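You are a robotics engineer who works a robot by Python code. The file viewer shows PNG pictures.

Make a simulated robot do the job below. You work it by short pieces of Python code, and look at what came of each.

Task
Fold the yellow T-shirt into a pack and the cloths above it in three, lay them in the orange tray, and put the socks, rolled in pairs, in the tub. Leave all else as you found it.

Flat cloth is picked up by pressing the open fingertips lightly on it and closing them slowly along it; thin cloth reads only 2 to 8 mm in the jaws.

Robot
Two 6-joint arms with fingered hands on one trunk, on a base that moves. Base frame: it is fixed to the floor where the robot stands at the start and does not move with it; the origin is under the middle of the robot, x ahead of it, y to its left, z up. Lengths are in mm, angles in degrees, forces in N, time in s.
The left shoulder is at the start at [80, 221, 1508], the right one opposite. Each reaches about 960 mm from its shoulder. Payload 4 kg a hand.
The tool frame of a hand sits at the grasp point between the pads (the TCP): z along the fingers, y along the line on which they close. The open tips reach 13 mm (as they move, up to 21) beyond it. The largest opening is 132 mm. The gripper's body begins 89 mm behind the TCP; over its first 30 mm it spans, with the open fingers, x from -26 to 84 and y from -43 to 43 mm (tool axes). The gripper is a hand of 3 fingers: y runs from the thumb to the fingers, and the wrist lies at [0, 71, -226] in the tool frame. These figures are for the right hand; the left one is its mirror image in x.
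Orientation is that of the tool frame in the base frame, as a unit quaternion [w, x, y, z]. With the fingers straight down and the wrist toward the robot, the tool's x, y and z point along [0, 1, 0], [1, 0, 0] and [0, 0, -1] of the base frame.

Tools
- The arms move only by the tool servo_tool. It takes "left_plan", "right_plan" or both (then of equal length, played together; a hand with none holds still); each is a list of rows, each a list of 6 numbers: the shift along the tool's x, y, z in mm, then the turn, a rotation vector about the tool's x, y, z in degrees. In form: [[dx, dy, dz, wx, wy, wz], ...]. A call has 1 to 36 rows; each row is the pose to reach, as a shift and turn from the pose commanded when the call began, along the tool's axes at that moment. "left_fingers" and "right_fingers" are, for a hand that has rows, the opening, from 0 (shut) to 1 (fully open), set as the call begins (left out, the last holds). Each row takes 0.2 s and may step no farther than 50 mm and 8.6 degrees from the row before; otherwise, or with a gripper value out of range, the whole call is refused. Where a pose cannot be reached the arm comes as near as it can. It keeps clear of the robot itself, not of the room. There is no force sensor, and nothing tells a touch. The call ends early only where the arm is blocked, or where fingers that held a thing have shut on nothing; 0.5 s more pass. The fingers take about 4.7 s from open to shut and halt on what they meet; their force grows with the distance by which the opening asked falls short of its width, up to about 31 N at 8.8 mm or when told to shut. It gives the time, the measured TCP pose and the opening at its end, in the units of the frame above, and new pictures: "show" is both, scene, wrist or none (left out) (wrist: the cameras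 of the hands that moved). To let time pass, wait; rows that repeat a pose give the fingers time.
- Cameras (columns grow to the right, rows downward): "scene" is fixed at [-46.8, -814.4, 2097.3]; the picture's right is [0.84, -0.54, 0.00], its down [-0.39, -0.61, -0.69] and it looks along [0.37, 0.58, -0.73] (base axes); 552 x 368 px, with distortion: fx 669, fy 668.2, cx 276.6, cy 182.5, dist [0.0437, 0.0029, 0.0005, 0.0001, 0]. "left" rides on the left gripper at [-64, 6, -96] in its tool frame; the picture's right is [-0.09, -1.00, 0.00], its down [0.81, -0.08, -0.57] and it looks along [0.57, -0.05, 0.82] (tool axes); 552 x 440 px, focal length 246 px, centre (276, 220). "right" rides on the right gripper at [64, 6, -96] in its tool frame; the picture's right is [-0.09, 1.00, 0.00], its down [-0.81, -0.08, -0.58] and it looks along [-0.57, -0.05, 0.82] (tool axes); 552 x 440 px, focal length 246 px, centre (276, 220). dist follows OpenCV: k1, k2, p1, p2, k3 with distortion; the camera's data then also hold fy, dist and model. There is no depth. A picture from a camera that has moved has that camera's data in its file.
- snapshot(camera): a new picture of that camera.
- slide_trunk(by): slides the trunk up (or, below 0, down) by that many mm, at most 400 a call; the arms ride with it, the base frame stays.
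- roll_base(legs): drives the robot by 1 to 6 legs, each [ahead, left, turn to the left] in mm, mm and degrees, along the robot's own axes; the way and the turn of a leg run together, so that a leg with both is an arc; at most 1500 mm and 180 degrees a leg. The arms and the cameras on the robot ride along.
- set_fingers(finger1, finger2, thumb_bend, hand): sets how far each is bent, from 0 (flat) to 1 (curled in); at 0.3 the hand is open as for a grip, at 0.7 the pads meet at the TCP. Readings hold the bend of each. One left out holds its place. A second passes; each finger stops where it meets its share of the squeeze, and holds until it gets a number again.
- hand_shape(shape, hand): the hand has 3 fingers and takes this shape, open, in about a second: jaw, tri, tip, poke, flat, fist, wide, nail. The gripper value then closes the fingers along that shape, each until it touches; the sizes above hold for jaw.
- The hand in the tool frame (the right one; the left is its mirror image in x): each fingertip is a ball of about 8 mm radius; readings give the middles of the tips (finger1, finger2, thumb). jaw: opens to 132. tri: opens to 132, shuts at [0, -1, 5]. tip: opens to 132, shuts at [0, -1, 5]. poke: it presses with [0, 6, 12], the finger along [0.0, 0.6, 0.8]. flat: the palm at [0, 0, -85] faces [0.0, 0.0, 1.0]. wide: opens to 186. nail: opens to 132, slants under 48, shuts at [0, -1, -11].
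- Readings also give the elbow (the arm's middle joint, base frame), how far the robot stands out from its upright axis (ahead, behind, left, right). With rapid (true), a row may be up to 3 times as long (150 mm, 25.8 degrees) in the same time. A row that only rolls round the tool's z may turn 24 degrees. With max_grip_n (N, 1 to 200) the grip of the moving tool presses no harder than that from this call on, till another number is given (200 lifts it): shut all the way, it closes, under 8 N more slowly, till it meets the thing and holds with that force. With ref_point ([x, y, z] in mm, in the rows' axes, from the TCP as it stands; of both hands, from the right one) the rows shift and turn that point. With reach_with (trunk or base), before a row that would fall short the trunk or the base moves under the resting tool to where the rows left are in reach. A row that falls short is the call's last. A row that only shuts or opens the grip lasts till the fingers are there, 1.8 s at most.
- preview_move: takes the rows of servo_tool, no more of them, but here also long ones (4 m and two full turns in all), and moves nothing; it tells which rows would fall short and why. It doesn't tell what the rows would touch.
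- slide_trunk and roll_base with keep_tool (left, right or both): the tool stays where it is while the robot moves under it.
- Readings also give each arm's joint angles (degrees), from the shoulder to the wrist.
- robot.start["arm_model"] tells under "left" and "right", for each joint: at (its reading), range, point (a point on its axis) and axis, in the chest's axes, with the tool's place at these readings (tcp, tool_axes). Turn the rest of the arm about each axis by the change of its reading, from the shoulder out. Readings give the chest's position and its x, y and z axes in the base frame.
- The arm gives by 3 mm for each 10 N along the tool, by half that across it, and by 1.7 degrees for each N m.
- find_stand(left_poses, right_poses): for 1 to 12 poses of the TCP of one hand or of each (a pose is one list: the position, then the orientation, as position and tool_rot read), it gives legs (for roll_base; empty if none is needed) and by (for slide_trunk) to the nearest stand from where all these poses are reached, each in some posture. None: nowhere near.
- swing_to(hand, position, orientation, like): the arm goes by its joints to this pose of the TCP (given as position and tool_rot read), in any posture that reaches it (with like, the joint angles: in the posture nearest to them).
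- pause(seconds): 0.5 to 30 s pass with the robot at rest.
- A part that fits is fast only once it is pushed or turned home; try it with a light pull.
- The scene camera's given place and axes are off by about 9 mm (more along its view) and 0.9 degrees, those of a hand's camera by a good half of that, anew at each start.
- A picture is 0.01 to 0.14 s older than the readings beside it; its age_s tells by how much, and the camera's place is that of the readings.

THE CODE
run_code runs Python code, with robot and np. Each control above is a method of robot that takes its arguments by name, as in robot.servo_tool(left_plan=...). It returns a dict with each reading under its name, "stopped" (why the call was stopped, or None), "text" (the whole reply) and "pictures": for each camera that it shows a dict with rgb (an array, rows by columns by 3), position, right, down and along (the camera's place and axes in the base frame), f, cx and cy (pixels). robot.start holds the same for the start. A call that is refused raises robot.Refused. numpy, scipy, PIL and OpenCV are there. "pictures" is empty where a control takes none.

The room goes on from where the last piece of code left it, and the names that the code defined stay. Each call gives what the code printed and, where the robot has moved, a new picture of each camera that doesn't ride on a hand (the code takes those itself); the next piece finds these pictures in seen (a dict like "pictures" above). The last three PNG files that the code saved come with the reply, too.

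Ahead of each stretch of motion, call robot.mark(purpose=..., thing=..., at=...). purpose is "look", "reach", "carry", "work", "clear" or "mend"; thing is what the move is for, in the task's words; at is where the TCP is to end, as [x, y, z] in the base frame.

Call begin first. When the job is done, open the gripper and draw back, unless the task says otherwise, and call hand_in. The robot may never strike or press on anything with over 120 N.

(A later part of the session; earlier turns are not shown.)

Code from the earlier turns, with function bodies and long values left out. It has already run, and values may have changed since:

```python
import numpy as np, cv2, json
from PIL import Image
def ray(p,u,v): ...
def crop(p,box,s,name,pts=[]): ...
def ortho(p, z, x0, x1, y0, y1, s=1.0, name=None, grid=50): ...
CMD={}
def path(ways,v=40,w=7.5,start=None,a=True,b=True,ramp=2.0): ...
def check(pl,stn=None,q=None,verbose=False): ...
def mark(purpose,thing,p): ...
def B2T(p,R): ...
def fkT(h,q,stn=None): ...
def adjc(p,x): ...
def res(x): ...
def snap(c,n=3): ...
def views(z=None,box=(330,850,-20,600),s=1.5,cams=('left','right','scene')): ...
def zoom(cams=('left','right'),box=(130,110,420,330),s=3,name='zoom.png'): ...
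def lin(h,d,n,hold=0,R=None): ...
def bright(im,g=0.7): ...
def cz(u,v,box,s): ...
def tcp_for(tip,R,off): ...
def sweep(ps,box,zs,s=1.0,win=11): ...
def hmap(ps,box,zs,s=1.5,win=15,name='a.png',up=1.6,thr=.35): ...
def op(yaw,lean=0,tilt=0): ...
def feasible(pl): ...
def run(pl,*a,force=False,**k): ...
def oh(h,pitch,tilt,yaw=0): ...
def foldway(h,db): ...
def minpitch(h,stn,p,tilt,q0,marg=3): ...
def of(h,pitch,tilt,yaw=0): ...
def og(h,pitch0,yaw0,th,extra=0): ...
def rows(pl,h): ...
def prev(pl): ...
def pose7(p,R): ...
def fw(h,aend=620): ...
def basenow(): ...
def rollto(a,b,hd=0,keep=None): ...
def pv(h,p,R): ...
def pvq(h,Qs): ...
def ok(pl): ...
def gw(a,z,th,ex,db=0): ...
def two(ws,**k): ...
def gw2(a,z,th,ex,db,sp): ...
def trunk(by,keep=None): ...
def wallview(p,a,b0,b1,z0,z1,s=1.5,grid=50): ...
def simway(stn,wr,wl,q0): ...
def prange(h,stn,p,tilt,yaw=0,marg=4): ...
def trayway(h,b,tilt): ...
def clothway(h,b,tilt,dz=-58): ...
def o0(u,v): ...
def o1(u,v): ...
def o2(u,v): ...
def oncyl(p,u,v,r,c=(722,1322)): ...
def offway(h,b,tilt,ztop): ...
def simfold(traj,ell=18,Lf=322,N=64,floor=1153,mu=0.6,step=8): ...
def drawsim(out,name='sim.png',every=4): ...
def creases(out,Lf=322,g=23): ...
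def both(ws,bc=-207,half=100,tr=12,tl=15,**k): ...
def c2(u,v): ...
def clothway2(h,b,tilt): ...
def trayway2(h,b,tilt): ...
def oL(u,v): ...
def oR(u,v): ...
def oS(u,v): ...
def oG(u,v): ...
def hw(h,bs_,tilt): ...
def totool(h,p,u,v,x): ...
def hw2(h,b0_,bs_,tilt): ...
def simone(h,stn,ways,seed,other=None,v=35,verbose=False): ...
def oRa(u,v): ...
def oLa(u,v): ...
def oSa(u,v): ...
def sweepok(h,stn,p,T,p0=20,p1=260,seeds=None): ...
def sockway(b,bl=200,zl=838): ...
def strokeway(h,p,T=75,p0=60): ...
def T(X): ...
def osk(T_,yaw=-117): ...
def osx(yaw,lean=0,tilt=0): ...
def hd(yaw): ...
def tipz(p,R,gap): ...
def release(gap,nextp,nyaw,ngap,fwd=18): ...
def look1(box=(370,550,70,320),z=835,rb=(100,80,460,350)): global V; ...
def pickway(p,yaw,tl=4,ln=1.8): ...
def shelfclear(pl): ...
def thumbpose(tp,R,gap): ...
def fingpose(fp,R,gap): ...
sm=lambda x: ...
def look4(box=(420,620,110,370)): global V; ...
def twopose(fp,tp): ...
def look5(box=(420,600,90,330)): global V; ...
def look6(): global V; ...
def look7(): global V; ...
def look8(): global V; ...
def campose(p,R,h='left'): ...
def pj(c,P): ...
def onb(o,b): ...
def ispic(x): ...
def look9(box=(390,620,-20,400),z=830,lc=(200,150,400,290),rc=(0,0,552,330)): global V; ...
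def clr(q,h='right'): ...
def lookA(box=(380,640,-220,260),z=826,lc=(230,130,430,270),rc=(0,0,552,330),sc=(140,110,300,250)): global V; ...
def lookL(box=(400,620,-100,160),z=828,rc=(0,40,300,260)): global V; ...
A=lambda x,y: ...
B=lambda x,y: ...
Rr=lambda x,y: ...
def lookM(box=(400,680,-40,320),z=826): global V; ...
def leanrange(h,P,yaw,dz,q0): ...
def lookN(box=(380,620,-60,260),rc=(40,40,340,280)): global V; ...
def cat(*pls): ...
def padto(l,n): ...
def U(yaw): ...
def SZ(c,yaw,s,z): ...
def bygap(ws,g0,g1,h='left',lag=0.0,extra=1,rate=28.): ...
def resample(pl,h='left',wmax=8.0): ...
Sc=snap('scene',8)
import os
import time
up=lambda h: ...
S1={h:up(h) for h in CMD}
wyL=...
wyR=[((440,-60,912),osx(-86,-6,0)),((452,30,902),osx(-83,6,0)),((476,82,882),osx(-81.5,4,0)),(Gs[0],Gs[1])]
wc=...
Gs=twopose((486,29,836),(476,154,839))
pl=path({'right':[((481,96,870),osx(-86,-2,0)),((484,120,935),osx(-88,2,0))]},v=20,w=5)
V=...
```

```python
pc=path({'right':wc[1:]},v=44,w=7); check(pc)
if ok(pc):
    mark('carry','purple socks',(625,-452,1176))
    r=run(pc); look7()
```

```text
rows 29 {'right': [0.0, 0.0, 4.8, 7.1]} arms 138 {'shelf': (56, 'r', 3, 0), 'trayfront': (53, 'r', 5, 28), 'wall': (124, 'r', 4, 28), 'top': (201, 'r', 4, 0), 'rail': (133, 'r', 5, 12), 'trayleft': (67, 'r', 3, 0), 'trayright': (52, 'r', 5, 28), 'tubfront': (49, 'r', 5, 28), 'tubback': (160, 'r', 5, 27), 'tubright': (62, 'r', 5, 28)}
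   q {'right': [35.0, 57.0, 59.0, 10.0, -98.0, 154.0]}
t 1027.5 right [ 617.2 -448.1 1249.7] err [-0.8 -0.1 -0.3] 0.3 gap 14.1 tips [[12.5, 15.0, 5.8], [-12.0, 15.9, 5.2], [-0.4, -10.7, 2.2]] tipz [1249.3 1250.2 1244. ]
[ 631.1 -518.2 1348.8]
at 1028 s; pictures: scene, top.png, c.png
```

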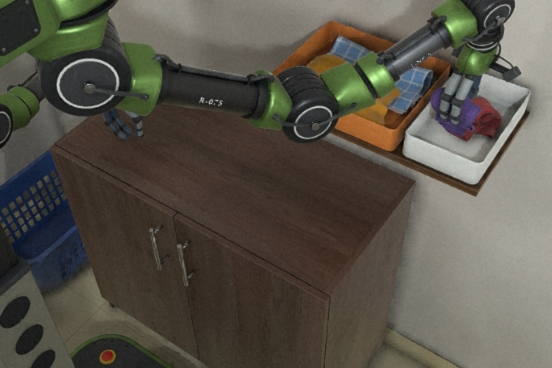

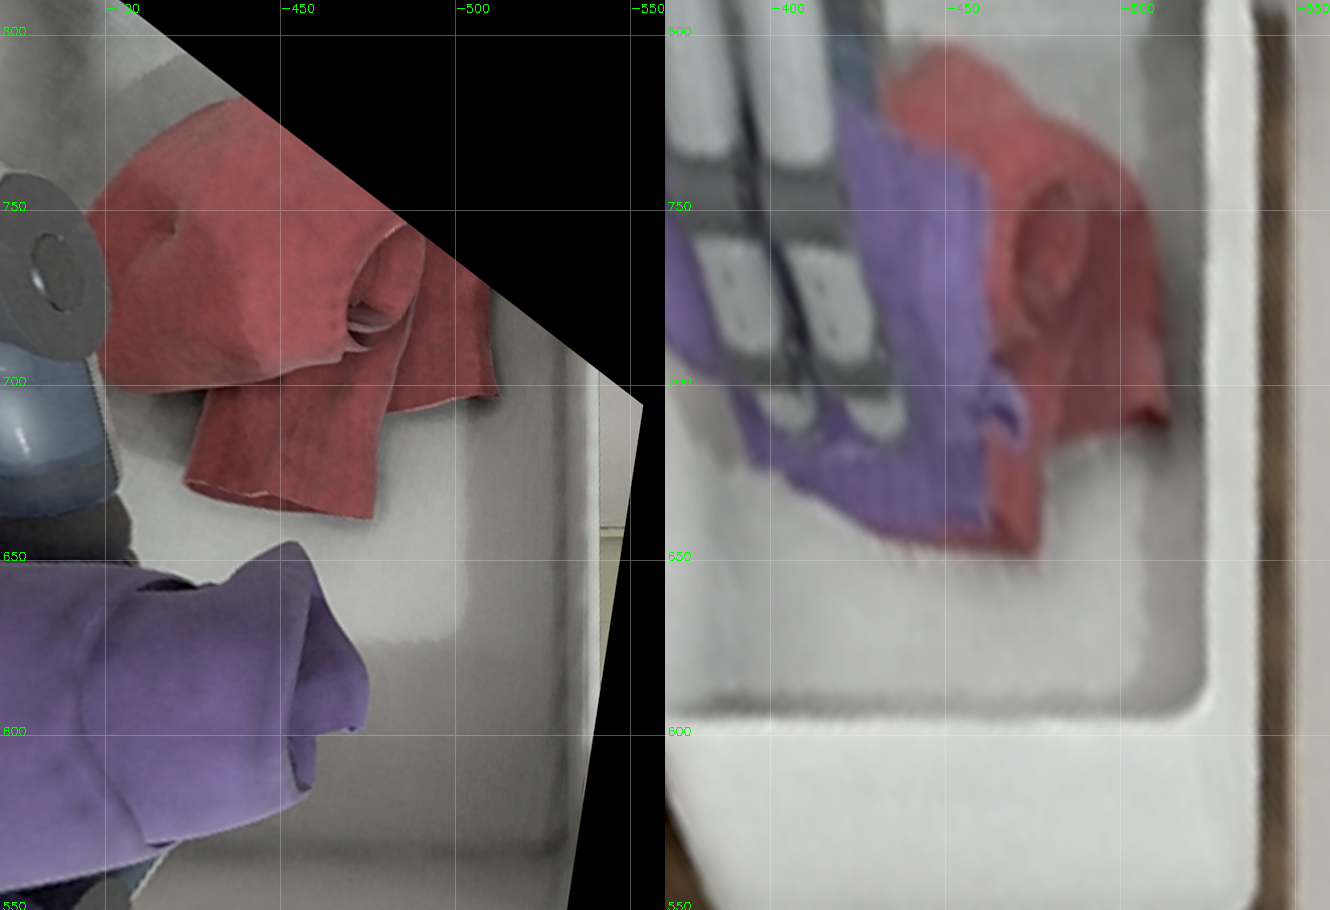

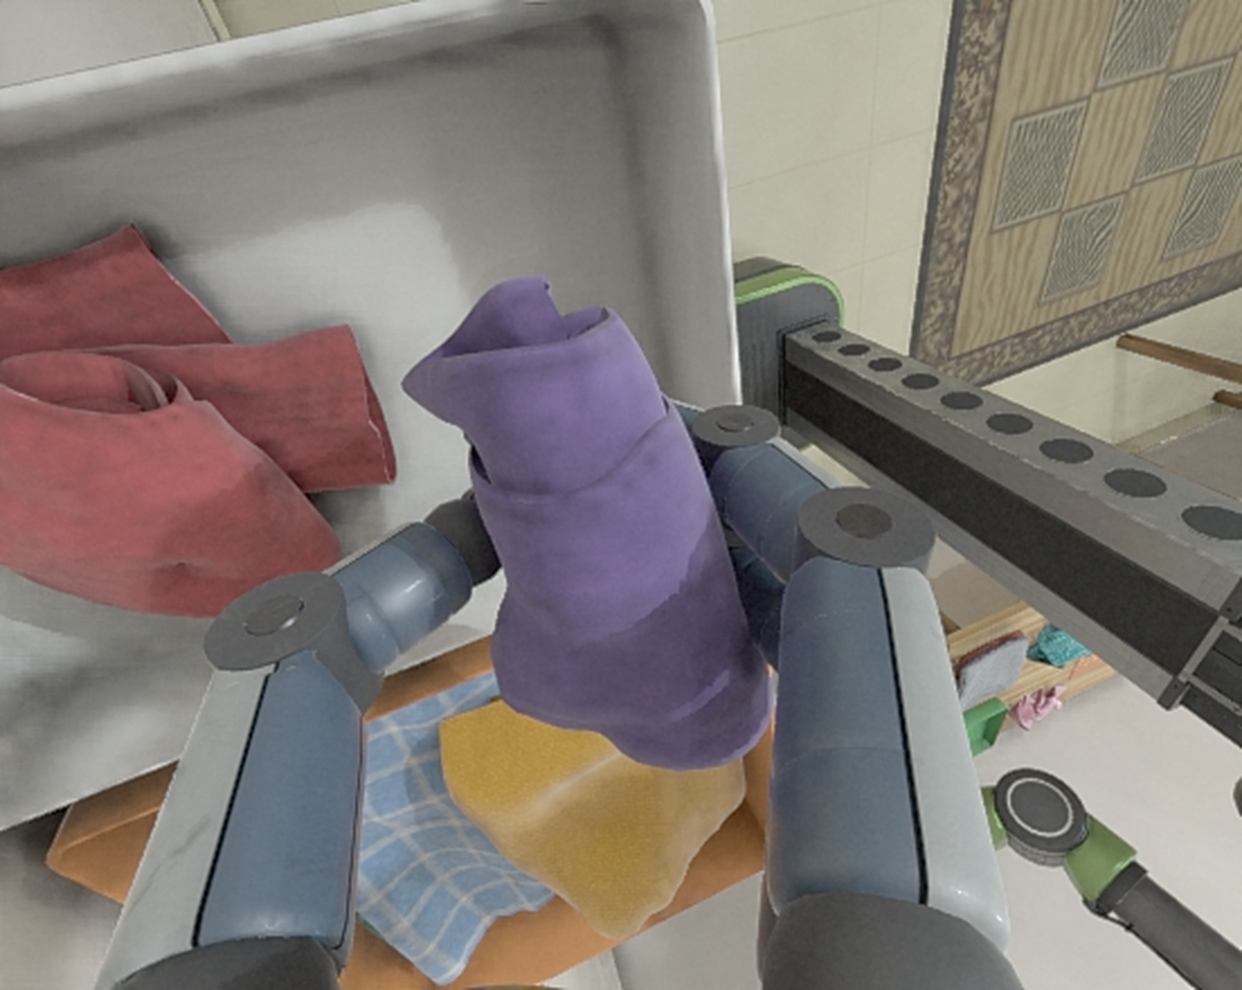

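```python
ct=campose(np.zeros(3),np.eye(3),'right')
def toolpt(u,v,x):
    d=ct['along']+ct['right']*(u-276)/246+ct['down']*(v-220)/246; t=(x-ct['position'][0])/d[0]; return (ct['position']+t*d).round(1),t
for nm,(u,v,x,w) in dict(fd=(735/2.25,425/2.25,21,88/2.25),fm=(864/2.25,520/2.25,23,137/2.25),tm=(272/2.25,615/2.25,12,135/2.25)).items():
    P,t=toolpt(u,v,x); print(nm,P,'dia',round(w*t/246,1))
# gap 85 picture (3x, offset 40,40)
for nm,(u,v,x,w) in dict(fd=(1088/3+40,447/3+40,21,132/3),fm=(1243/3+40,612/3+40,23,225/3),tm=(68/3+40,765/3+40,12,210/3)).items():
    P,t=toolpt(u,v,x); print('85',nm,P,'dia',round(w*t/246,1))
# the tub's rim from this picture
for uv in [(712,20),(728,200),(741,398)]:
    print(ray(V['right'],np.array(uv)/2.25,1211) if False else '', end='')
```

```text
fd [ 21.   20.7 -17. ] dia 14.1
fm [ 23.   30.5 -45.6] dia 15.7
tm [ 12.  -46.7 -43.6] dia 18.4
85 fd [ 21.   45.7 -21.3] dia 15.0
85 fm [ 23.   44.3 -52.2] dia 17.5
85 tm [ 12.  -60.3 -50.7] dia 20.0
at 1028 s; pictures: none, as the robot has not moved
```

```python
pl=path({'right':[((615,-452,1205),osx(-184,17,0)),((617,-453,1182),osx(-183,14,0)),((619,-453,1173),osx(-183,12,0))]},v=[20,12,8],w=4); check(pl)
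if ok(pl):
    mark('carry','purple socks',(619,-453,1173))
    r=run(pl); look7()
```

```text
rows 7 {'right': [0.0, 0.0, 17.4, 2.0]} arms 322 {'shelf': (5, 'r', 5, 6), 'trayfront': (29, 'r', 5, 3), 'wall': (126, 'r', 4, 0), 'top': (436, 'r', 4, 6), 'rail': (358, 'r', 1, 0), 'trayleft': (247, 'r', 1, 6), 'trayright': (35, 'r', 5, 3), 'tubfront': (23, 'r', 5, 3), 'tubback': (140, 'r', 4, 6), 'tubright': (40, 'r', 5, 6)}
   q {'right': [37.0, 47.0, 65.0, 15.0, -88.0, 149.0]}
t 1033.4 right [ 618.5 -452.3 1174.8] err [-0.5  0.7  1.8] 0.3 gap 14.1 tips [[12.5, 15.0, 5.8], [-12.0, 15.9, 5.2], [-0.4, -10.7, 2.2]] tipz [1172.2 1173.1 1170.4]
[ 622.6 -521.8 1275. ]
at 1034 s; pictures: scene, top.png, c.png
```

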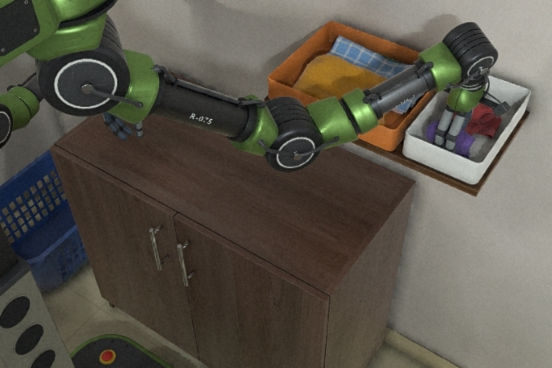

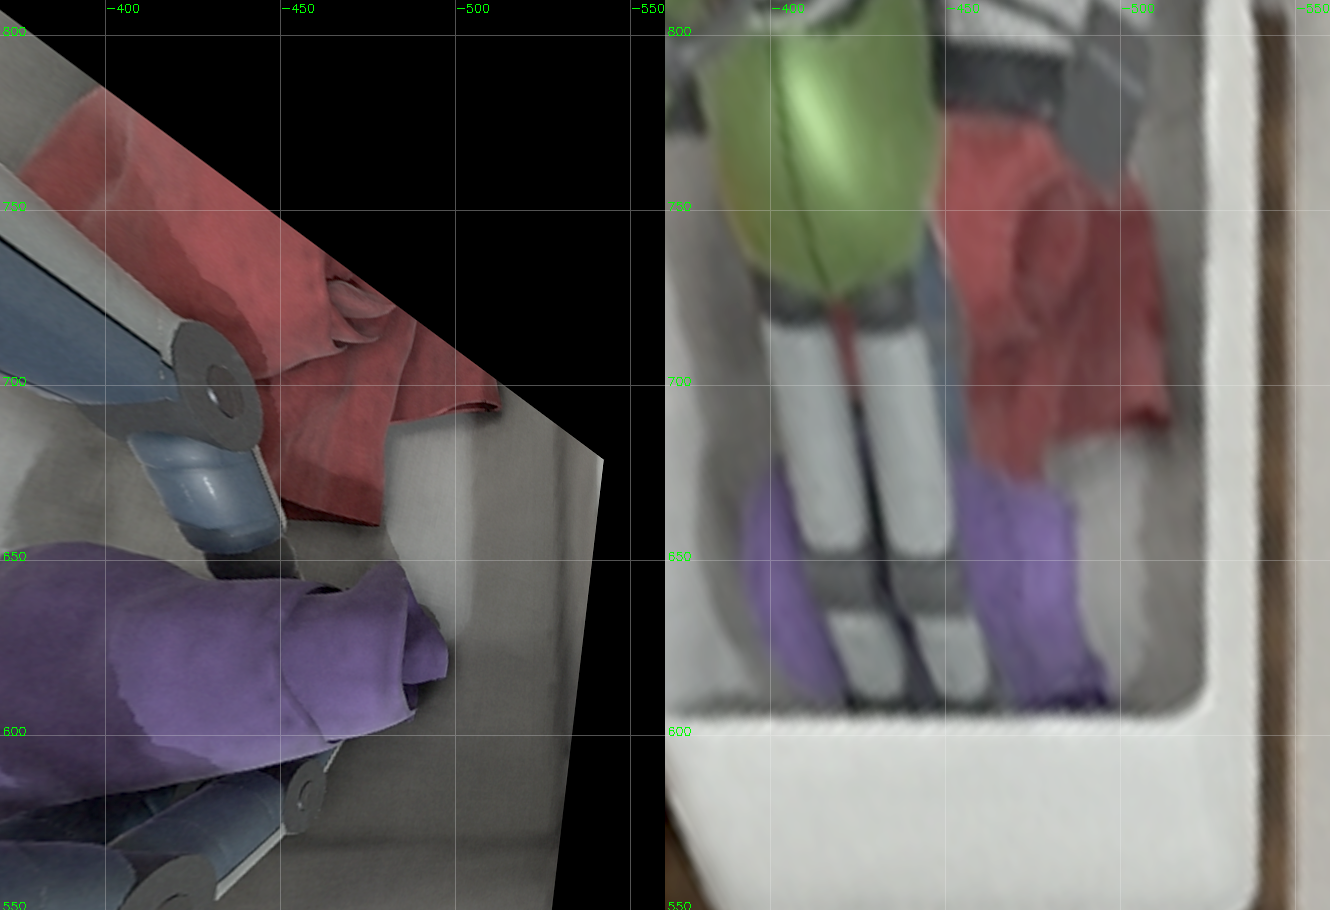

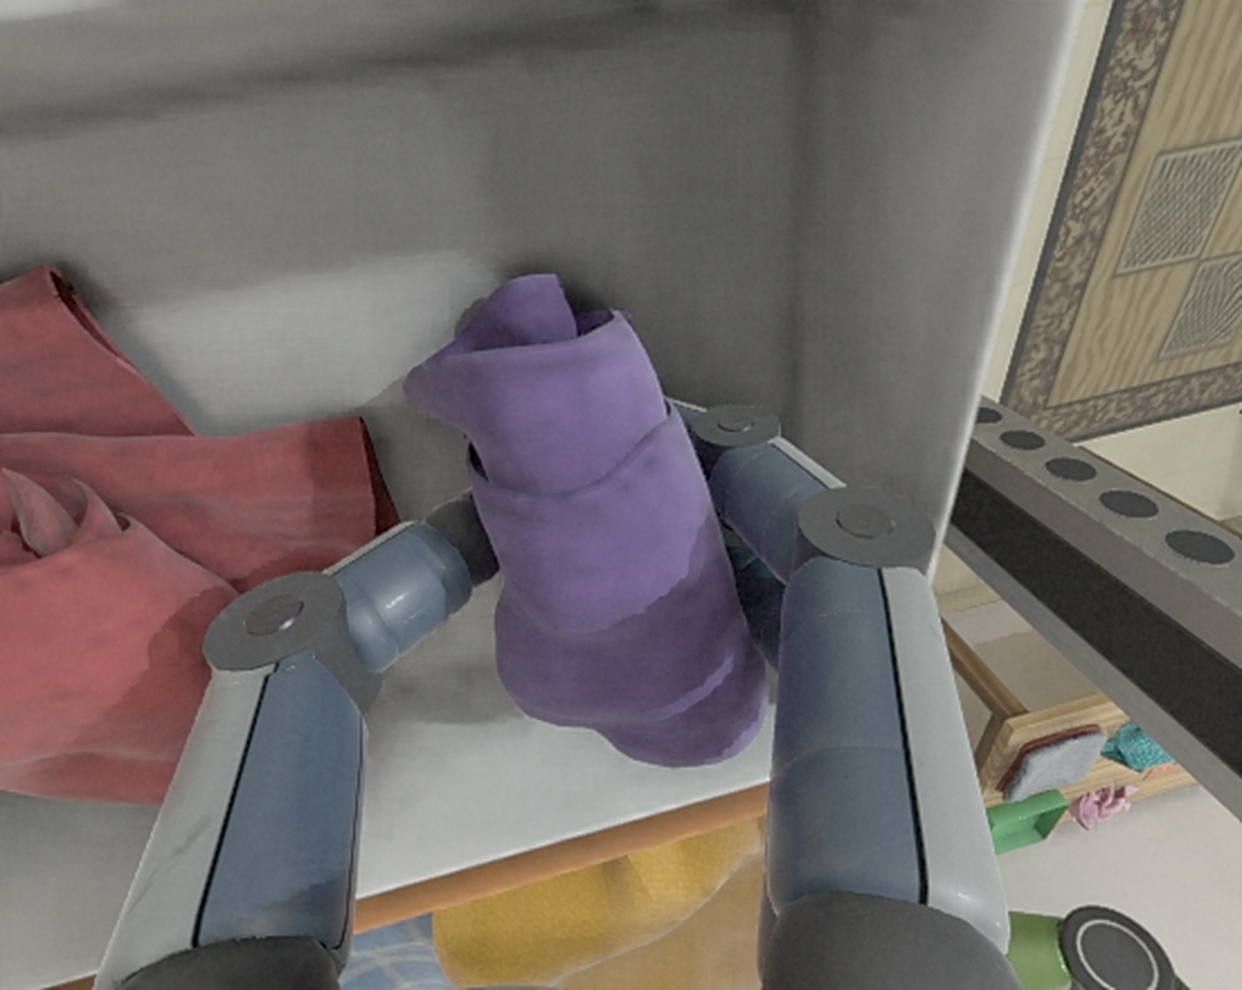

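```python
p0,R0=CMD['right']
ws=[(p0,R0,6.),(p0+[0,0,0],R0,14.),twopose((594,-452,1176),(644,-454.5,1168)),twopose((586,-451.5,1182),(663,-455.5,1171))]
for w in ws: print(w[0],round(w[2],1),np.degrees(np.arcsin(w[1][2,1])).round(1))
g1=ws[-1][2]
pl=resample(bygap(ws,6,g1,h='right',extra=0),h='right'); check(pl)
if ok(pl):
    mark('clear','purple socks',ws[-1][0])
    r=run(pl,fr=g1/132); look7()
```

```text
[ 619. -453. 1173.] 6.0 12.0
[ 619. -453. 1173.] 14.0 12.0
[ 619.7 -453.3 1176.6] 34.4 10.0
[ 625.  -453.5 1181.1] 61.6 8.7
rows 10 {'right': [0.0, 0.0, 23.2, 1.3]} arms 322 {'shelf': (5, 'r', 5, 0), 'trayfront': (31, 'r', 5, 0), 'wall': (138, 'r', 4, 0), 'top': (432, 'r', 1, 4), 'rail': (370, 'r', 1, 0), 'trayleft': (247, 'r', 1, 0), 'trayright': (35, 'r', 5, 0), 'tubfront': (25, 'r', 5, 0), 'tubback': (140, 'r', 4, 0), 'tubright': (39, 'r', 5, 4)}
   q {'right': [37.0, 47.0, 67.0, 17.0, -87.0, 149.0]}
t 1036.8 right [ 624.2 -452.7 1180.8] err [-0.9  0.8 -0.3] 0.1 gap 40.3 tips [[11.6, 26.9, 5.8], [-11.3, 26.5, 5.2], [0.2, -29.7, 4.0]] tipz [1179.2 1179.7 1172.3]
[ 622.8 -521.5 1282. ]
at 1038 s; pictures: scene, top.png, c.png
```

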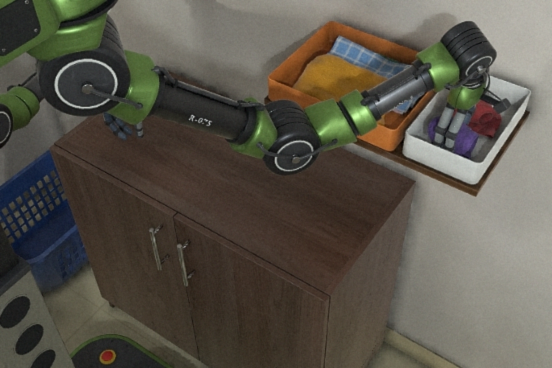

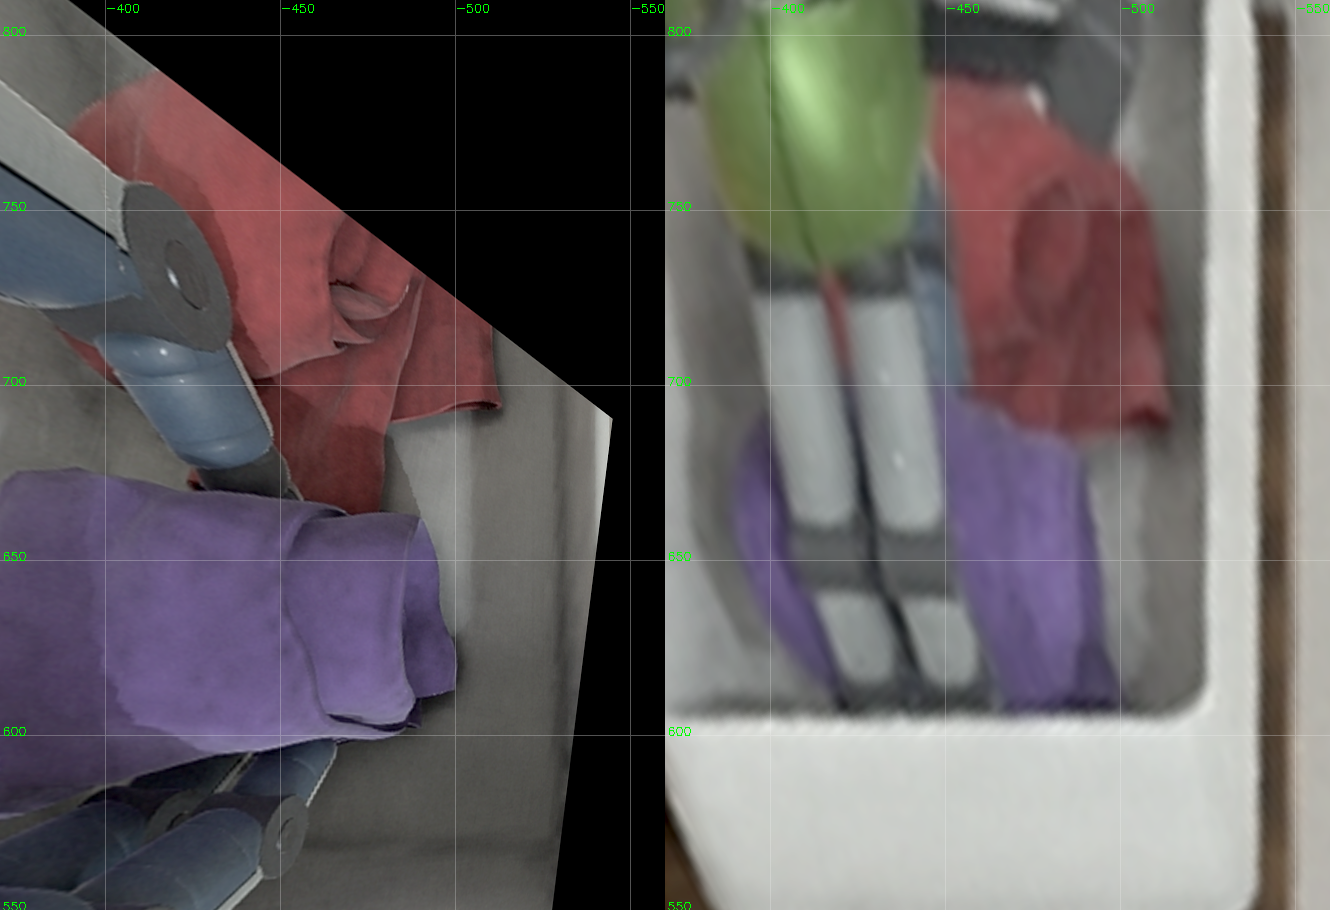

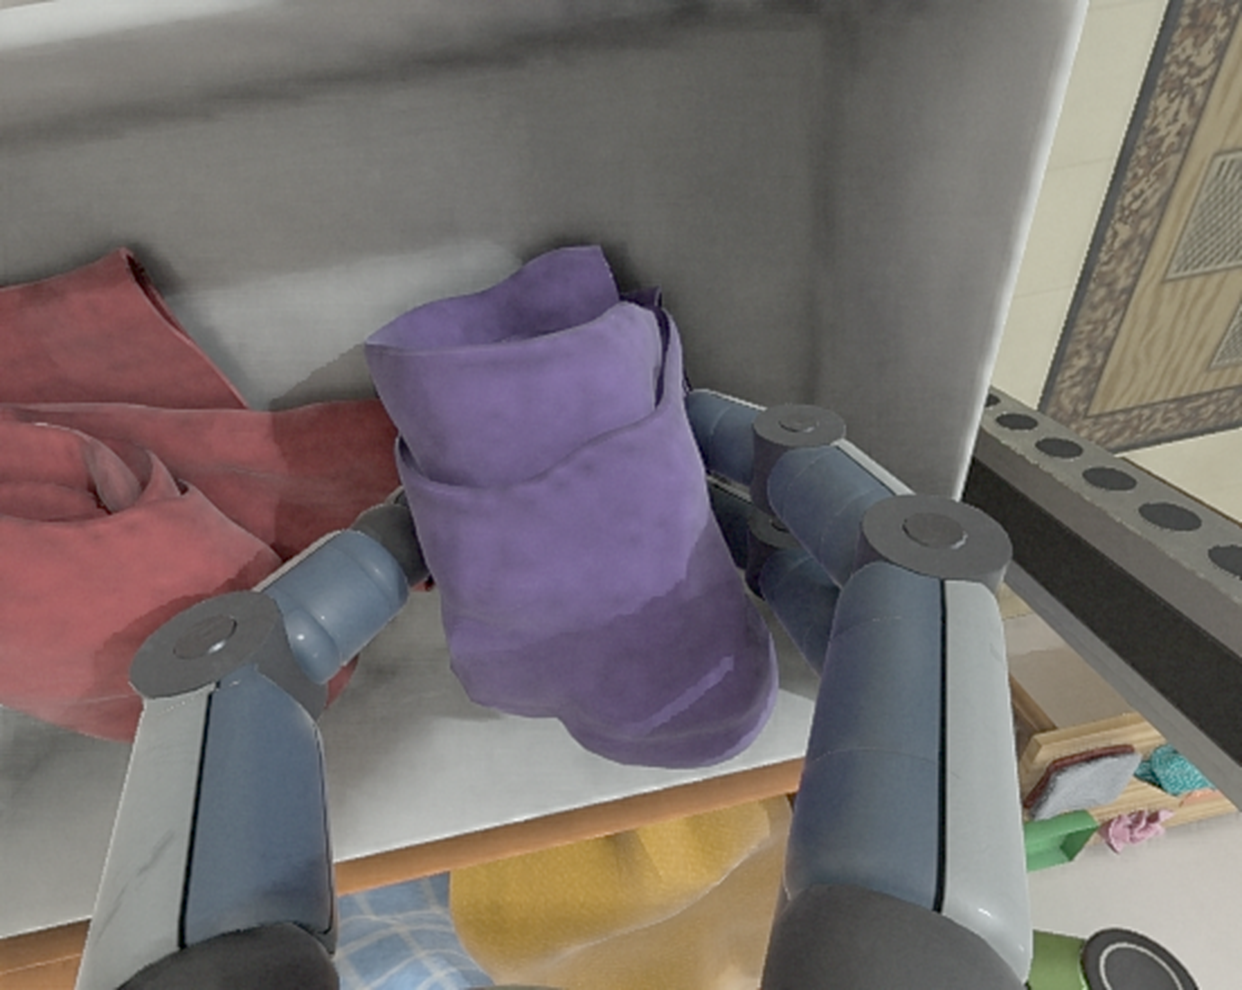

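```python
print(r['text'][:1800])
A=bright(crop(Sc,(395,55,545,190),6,'s.png'),.8); Sn=snap('scene',4); B=bright(crop(Sn,(395,55,545,190),6,'s.png'),.8)
Image.fromarray(np.hstack([A,B])).save('s.png')
```

```text
time: 1036.8
left_position: [302.8, 484.5, 920.3]
left_tool_rot: [0.047, -0.24, 0.949, -0.201]
left_finger_gap: 34.6
left_shape: jaw
left_bend: [0.6, 0.6, 0.59]
left_fingertips: [[-12.9, 24.8, 5.8], [13.2, 25.8, 5.3], [0.0, -26.2, 3.7]]
left_joint angles: [16.6, 1.2, 0.0, 83.2, 62.5, -98.0, 79.8]
left_elbow: [-31.0, 405.0, 1171.0]
right_position: [753.0, -166.0, 1180.8]
right_tool_rot: [0.063, 0.82, -0.568, -0.044]
right_finger_gap: 40.3
right_shape: jaw
right_bend: [0.59, 0.58, 0.57]
right_fingertips: [[11.6, 26.9, 5.8], [-11.3, 26.5, 5.2], [0.2, -29.7, 4.0]]
right_joint angles: [37.4, 46.0, 0.0, 68.1, 17.1, -87.6, 148.8]
right_elbow: [398.0, -100.0, 1312.0]
right joints allow a turn about the tool's z of: [20.0, -70.0]
trunk travel left (down, up): [-797.0, 43.0]
robot x, y, heading: [-52.1, 146.1, 23.3]
stands out: [690.0, 290.0, 390.0, 690.0]
chest position: [-46.6, 141.6, 1544.6]
chest axes: [[0.9169, 0.3991, -0.0025], [-0.3991, 0.9169, 0.0009], [0.0027, 0.0002, 1.0]]
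at 1041 s; pictures: s.png
```

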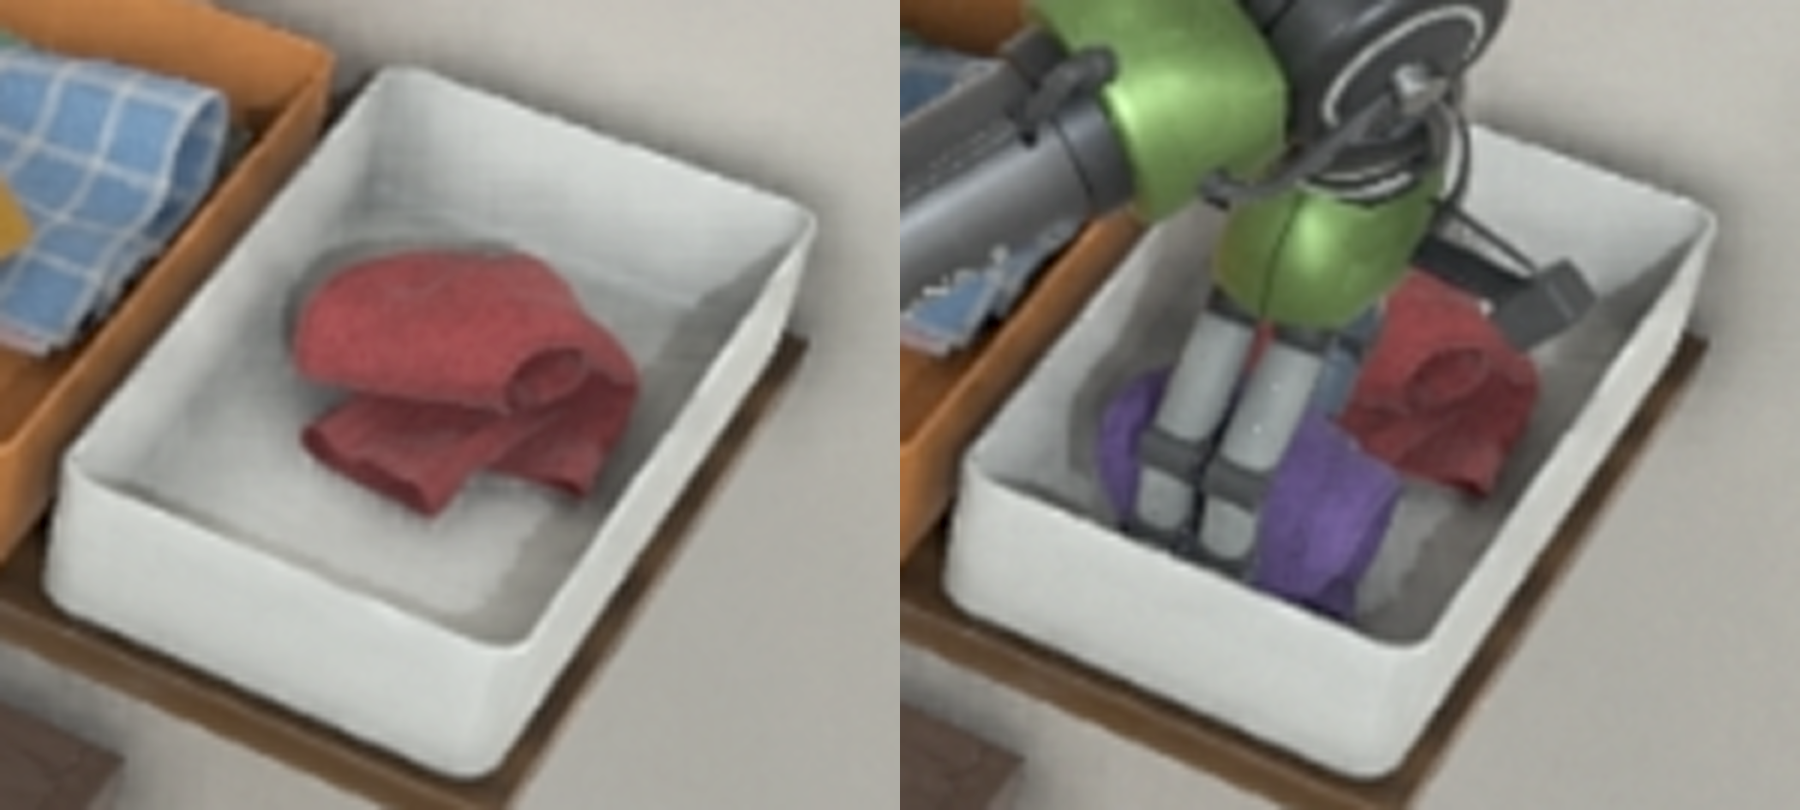

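```python
s_=robot.snapshot(camera='right'); print({k:s_[k] for k in s_ if 'gap' in k or 'fingertips' in k}); print(s_['text'][:600]); look7()
```

```text
{}
taken
[ 622.7 -521.5 1282.1]
at 1045 s; pictures: top.png, c.png
```

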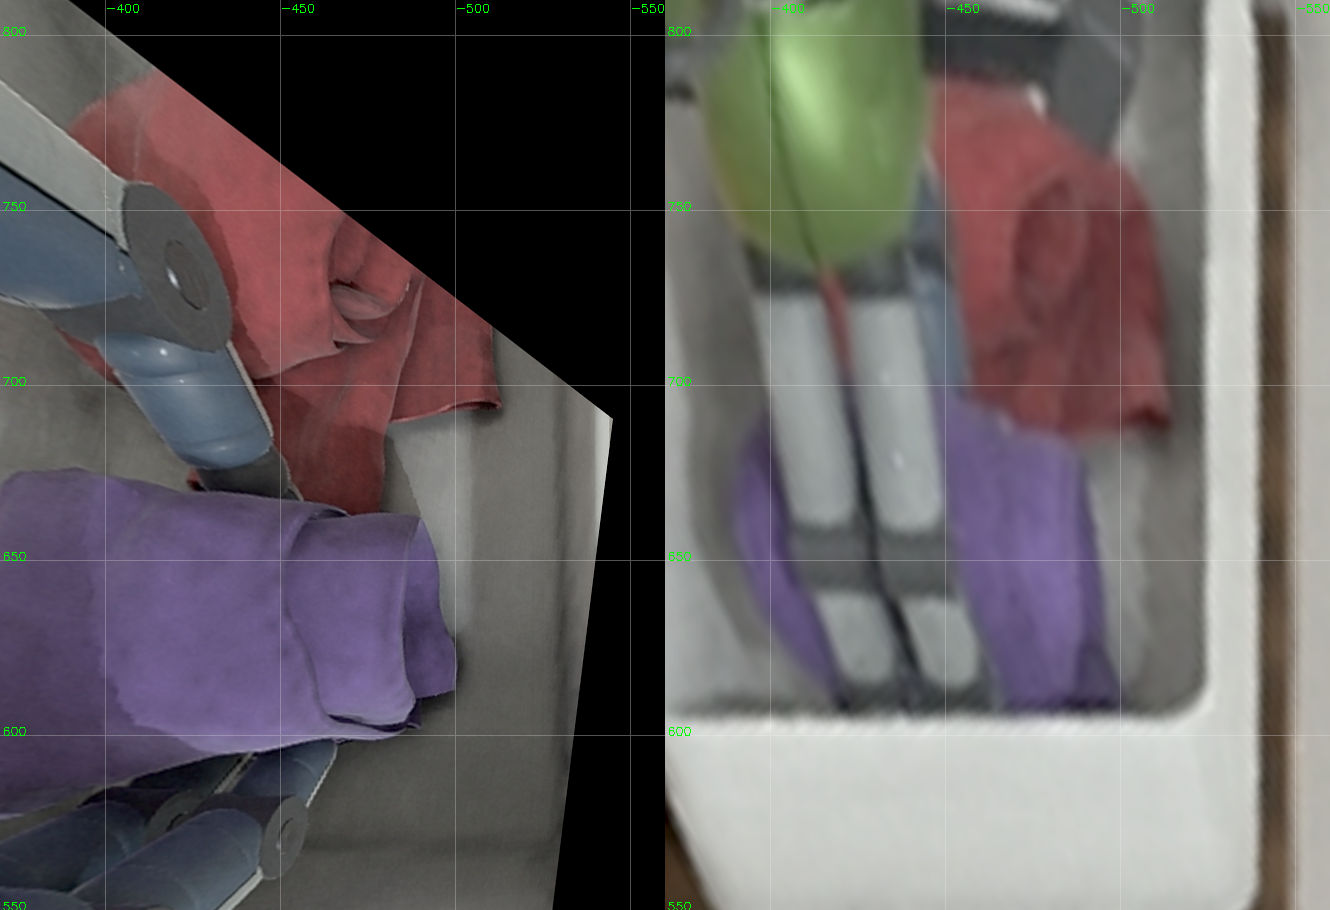

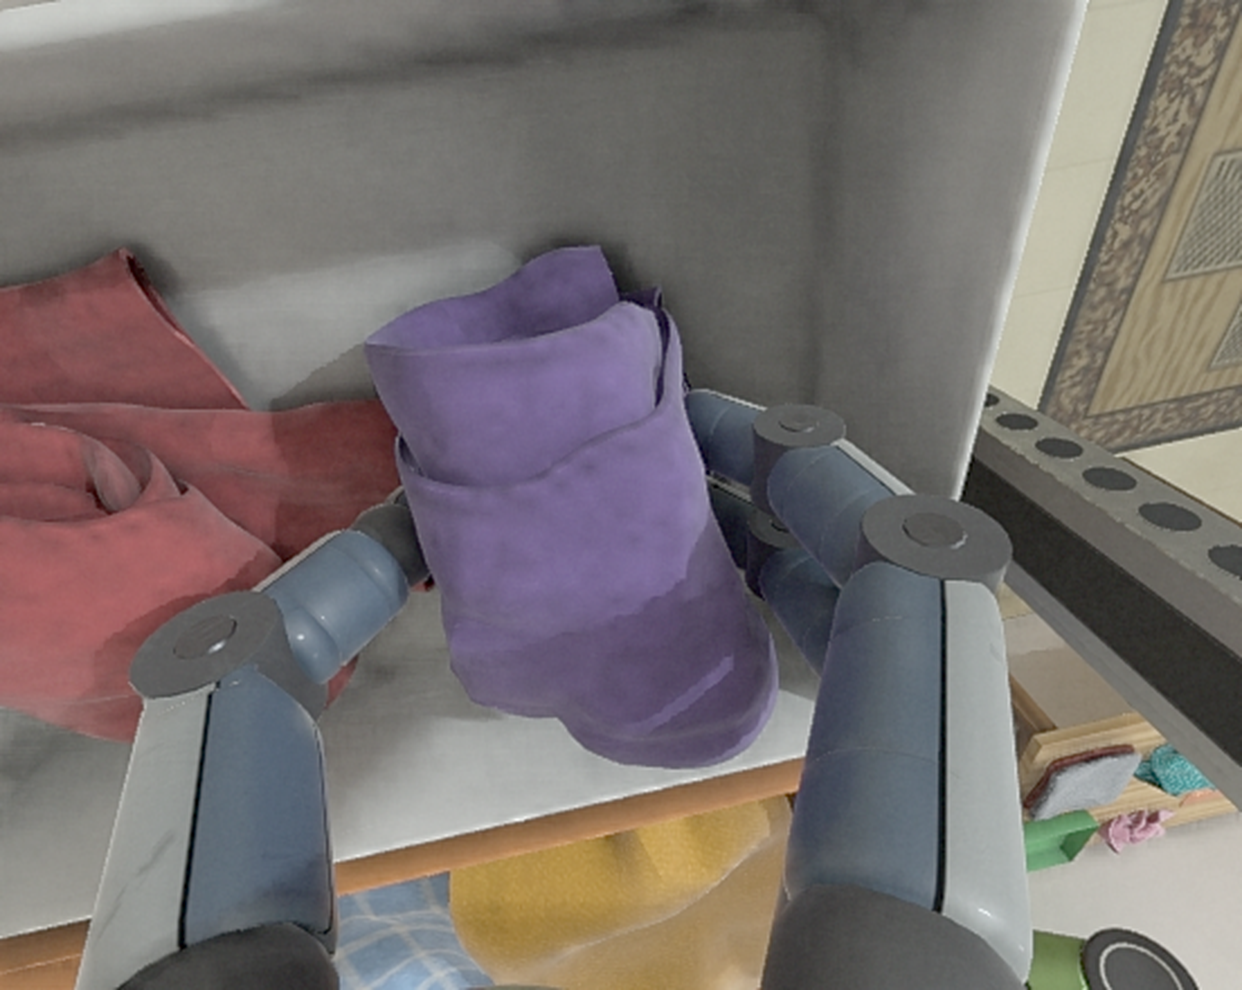

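```python
w=twopose((585,-451.5,1184),(668,-455.5,1173)); print(w[0],w[2])
p0,R0=CMD['right']
pl=path({'right':[(w[0],w[1])]},v=0.8,w=1); print(len(pl['right']))
pl={'right':padto(pl['right'],6)}
r=run(pl,fr=w[2]/132,max_grip_n=200); look7()
```

```text
[ 627.  -453.5 1183.1] 67.5212383587835
5
t 1049.6 right [ 626.4 -452.4 1182.4] err [-0.6  1.1 -0.7] 0.4 gap 66.9 tips [[12.5, 41.4, 4.6], [-11.6, 42.0, 5.3], [0.0, -42.4, 4.3]] tipz [1183.4 1183.  1172.3]
[ 623.3 -521.4 1283.4]
at 1050 s; pictures: scene, top.png, c.png
```

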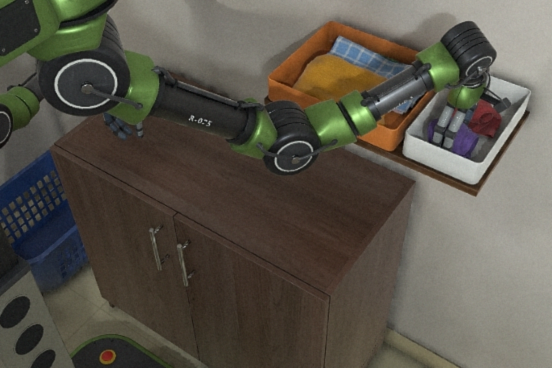

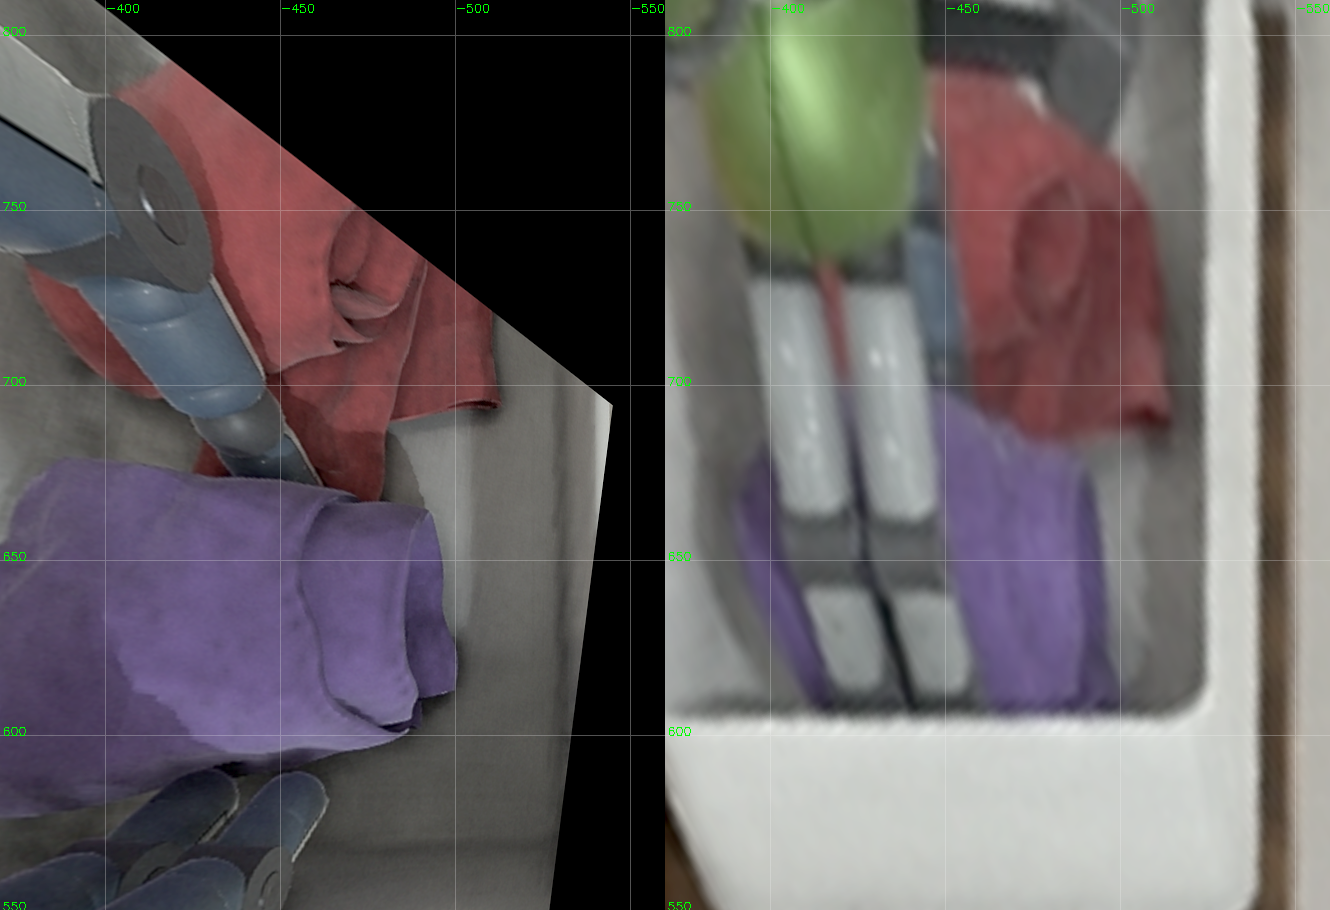

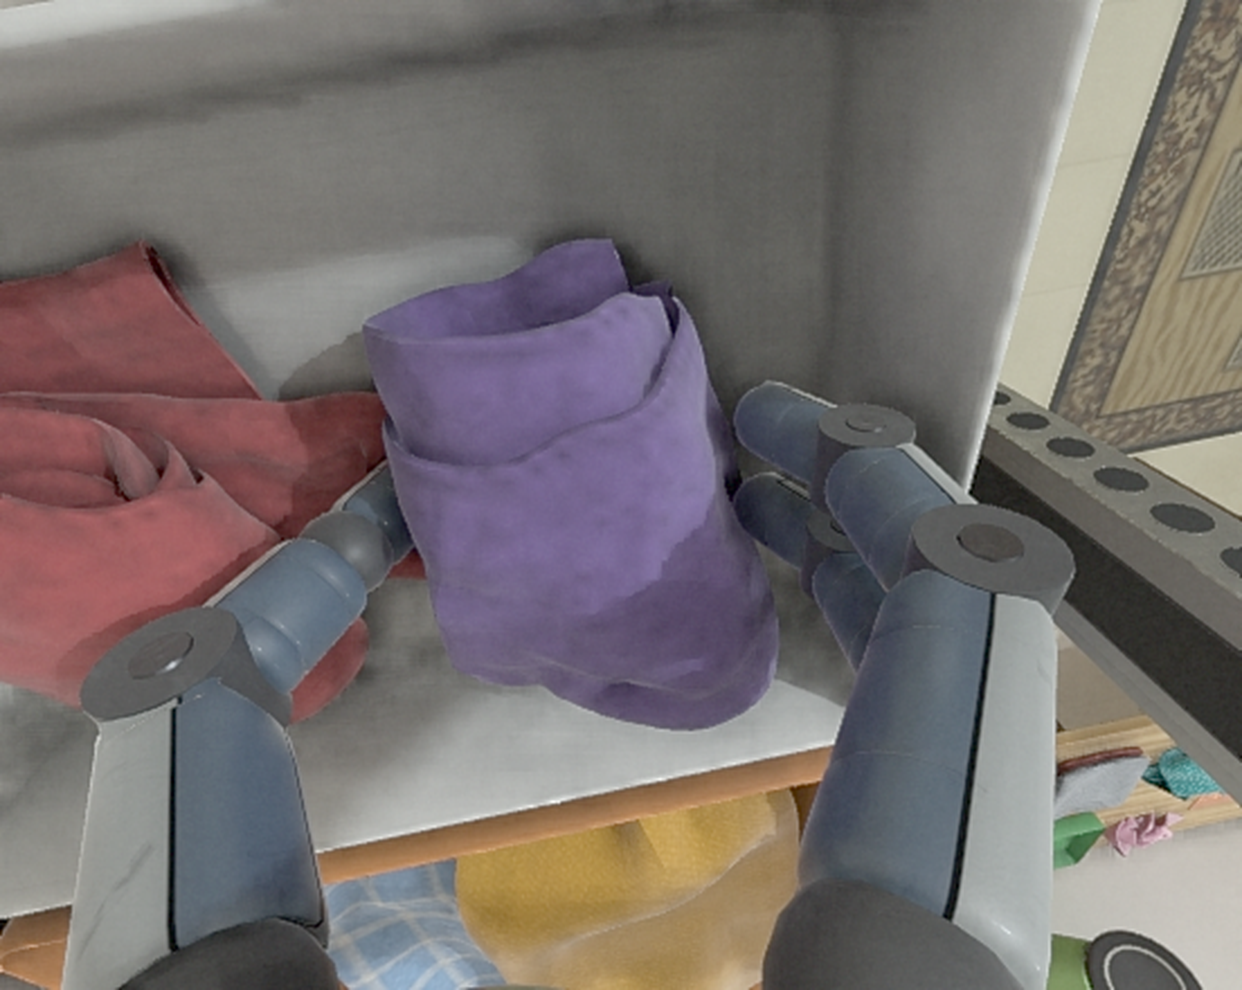

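```python
Wx=[twopose((587,-451.5,1206),(668,-455.5,1186)),twopose((578,-451.5,1228),(656,-455.5,1200)),twopose((566,-451,1240),(644,-455,1212)),twopose((570,-451,1260),(649,-455,1235))]
for w in Wx: print(w[0],round(w[2],1),np.degrees(np.arcsin(w[1][2,1])).round(1))
wy=[(w[0],w[1]) for w in Wx]+[((670,-440,1268),osx(-176,8,0))]
pl=path({'right':wy},v=[9,9,9,14,22],w=4); check(pl)
if ok(pl):
    mark('clear','purple socks',wy[-1][0])
    r=run(pl); look7()
```

```text
[ 628.5 -453.5 1200.5] 67.2 14.4
[ 618.4 -453.6 1218.3] 66.7 20.3
[ 606.4 -453.1 1230.3] 66.7 20.3
[ 610.8 -453.1 1251.9] 66.7 18.1
rows 12 {'right': [0.0, 0.0, 15.5, 3.4]} arms 322 {'shelf': (19, 'r', 5, 0), 'trayfront': (32, 'r', 5, 5), 'wall': (95, 'r', 4, 11), 'top': (439, 'r', 1, 0), 'rail': (353, 'r', 1, 11), 'trayleft': (249, 'r', 1, 0), 'trayright': (36, 'r', 5, 1), 'tubfront': (27, 'r', 5, 5), 'tubback': (123, 'r', 5, 11), 'tubright': (39, 'r', 5, 0)}
   q {'right': [34.0, 57.0, 61.0, 19.0, -92.0, 147.0]}
t 1052.5 right [ 669.  -439.5 1268.1] err [-1.   0.5  0.1] 0.3 gap 66.9 tips [[12.5, 41.4, 4.6], [-11.6, 42.0, 5.3], [0.0, -42.4, 4.3]] tipz [1269.3 1268.8 1257.9]
[ 674.4 -508.1 1369. ]
at 1053 s; pictures: scene, top.png, c.png
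```

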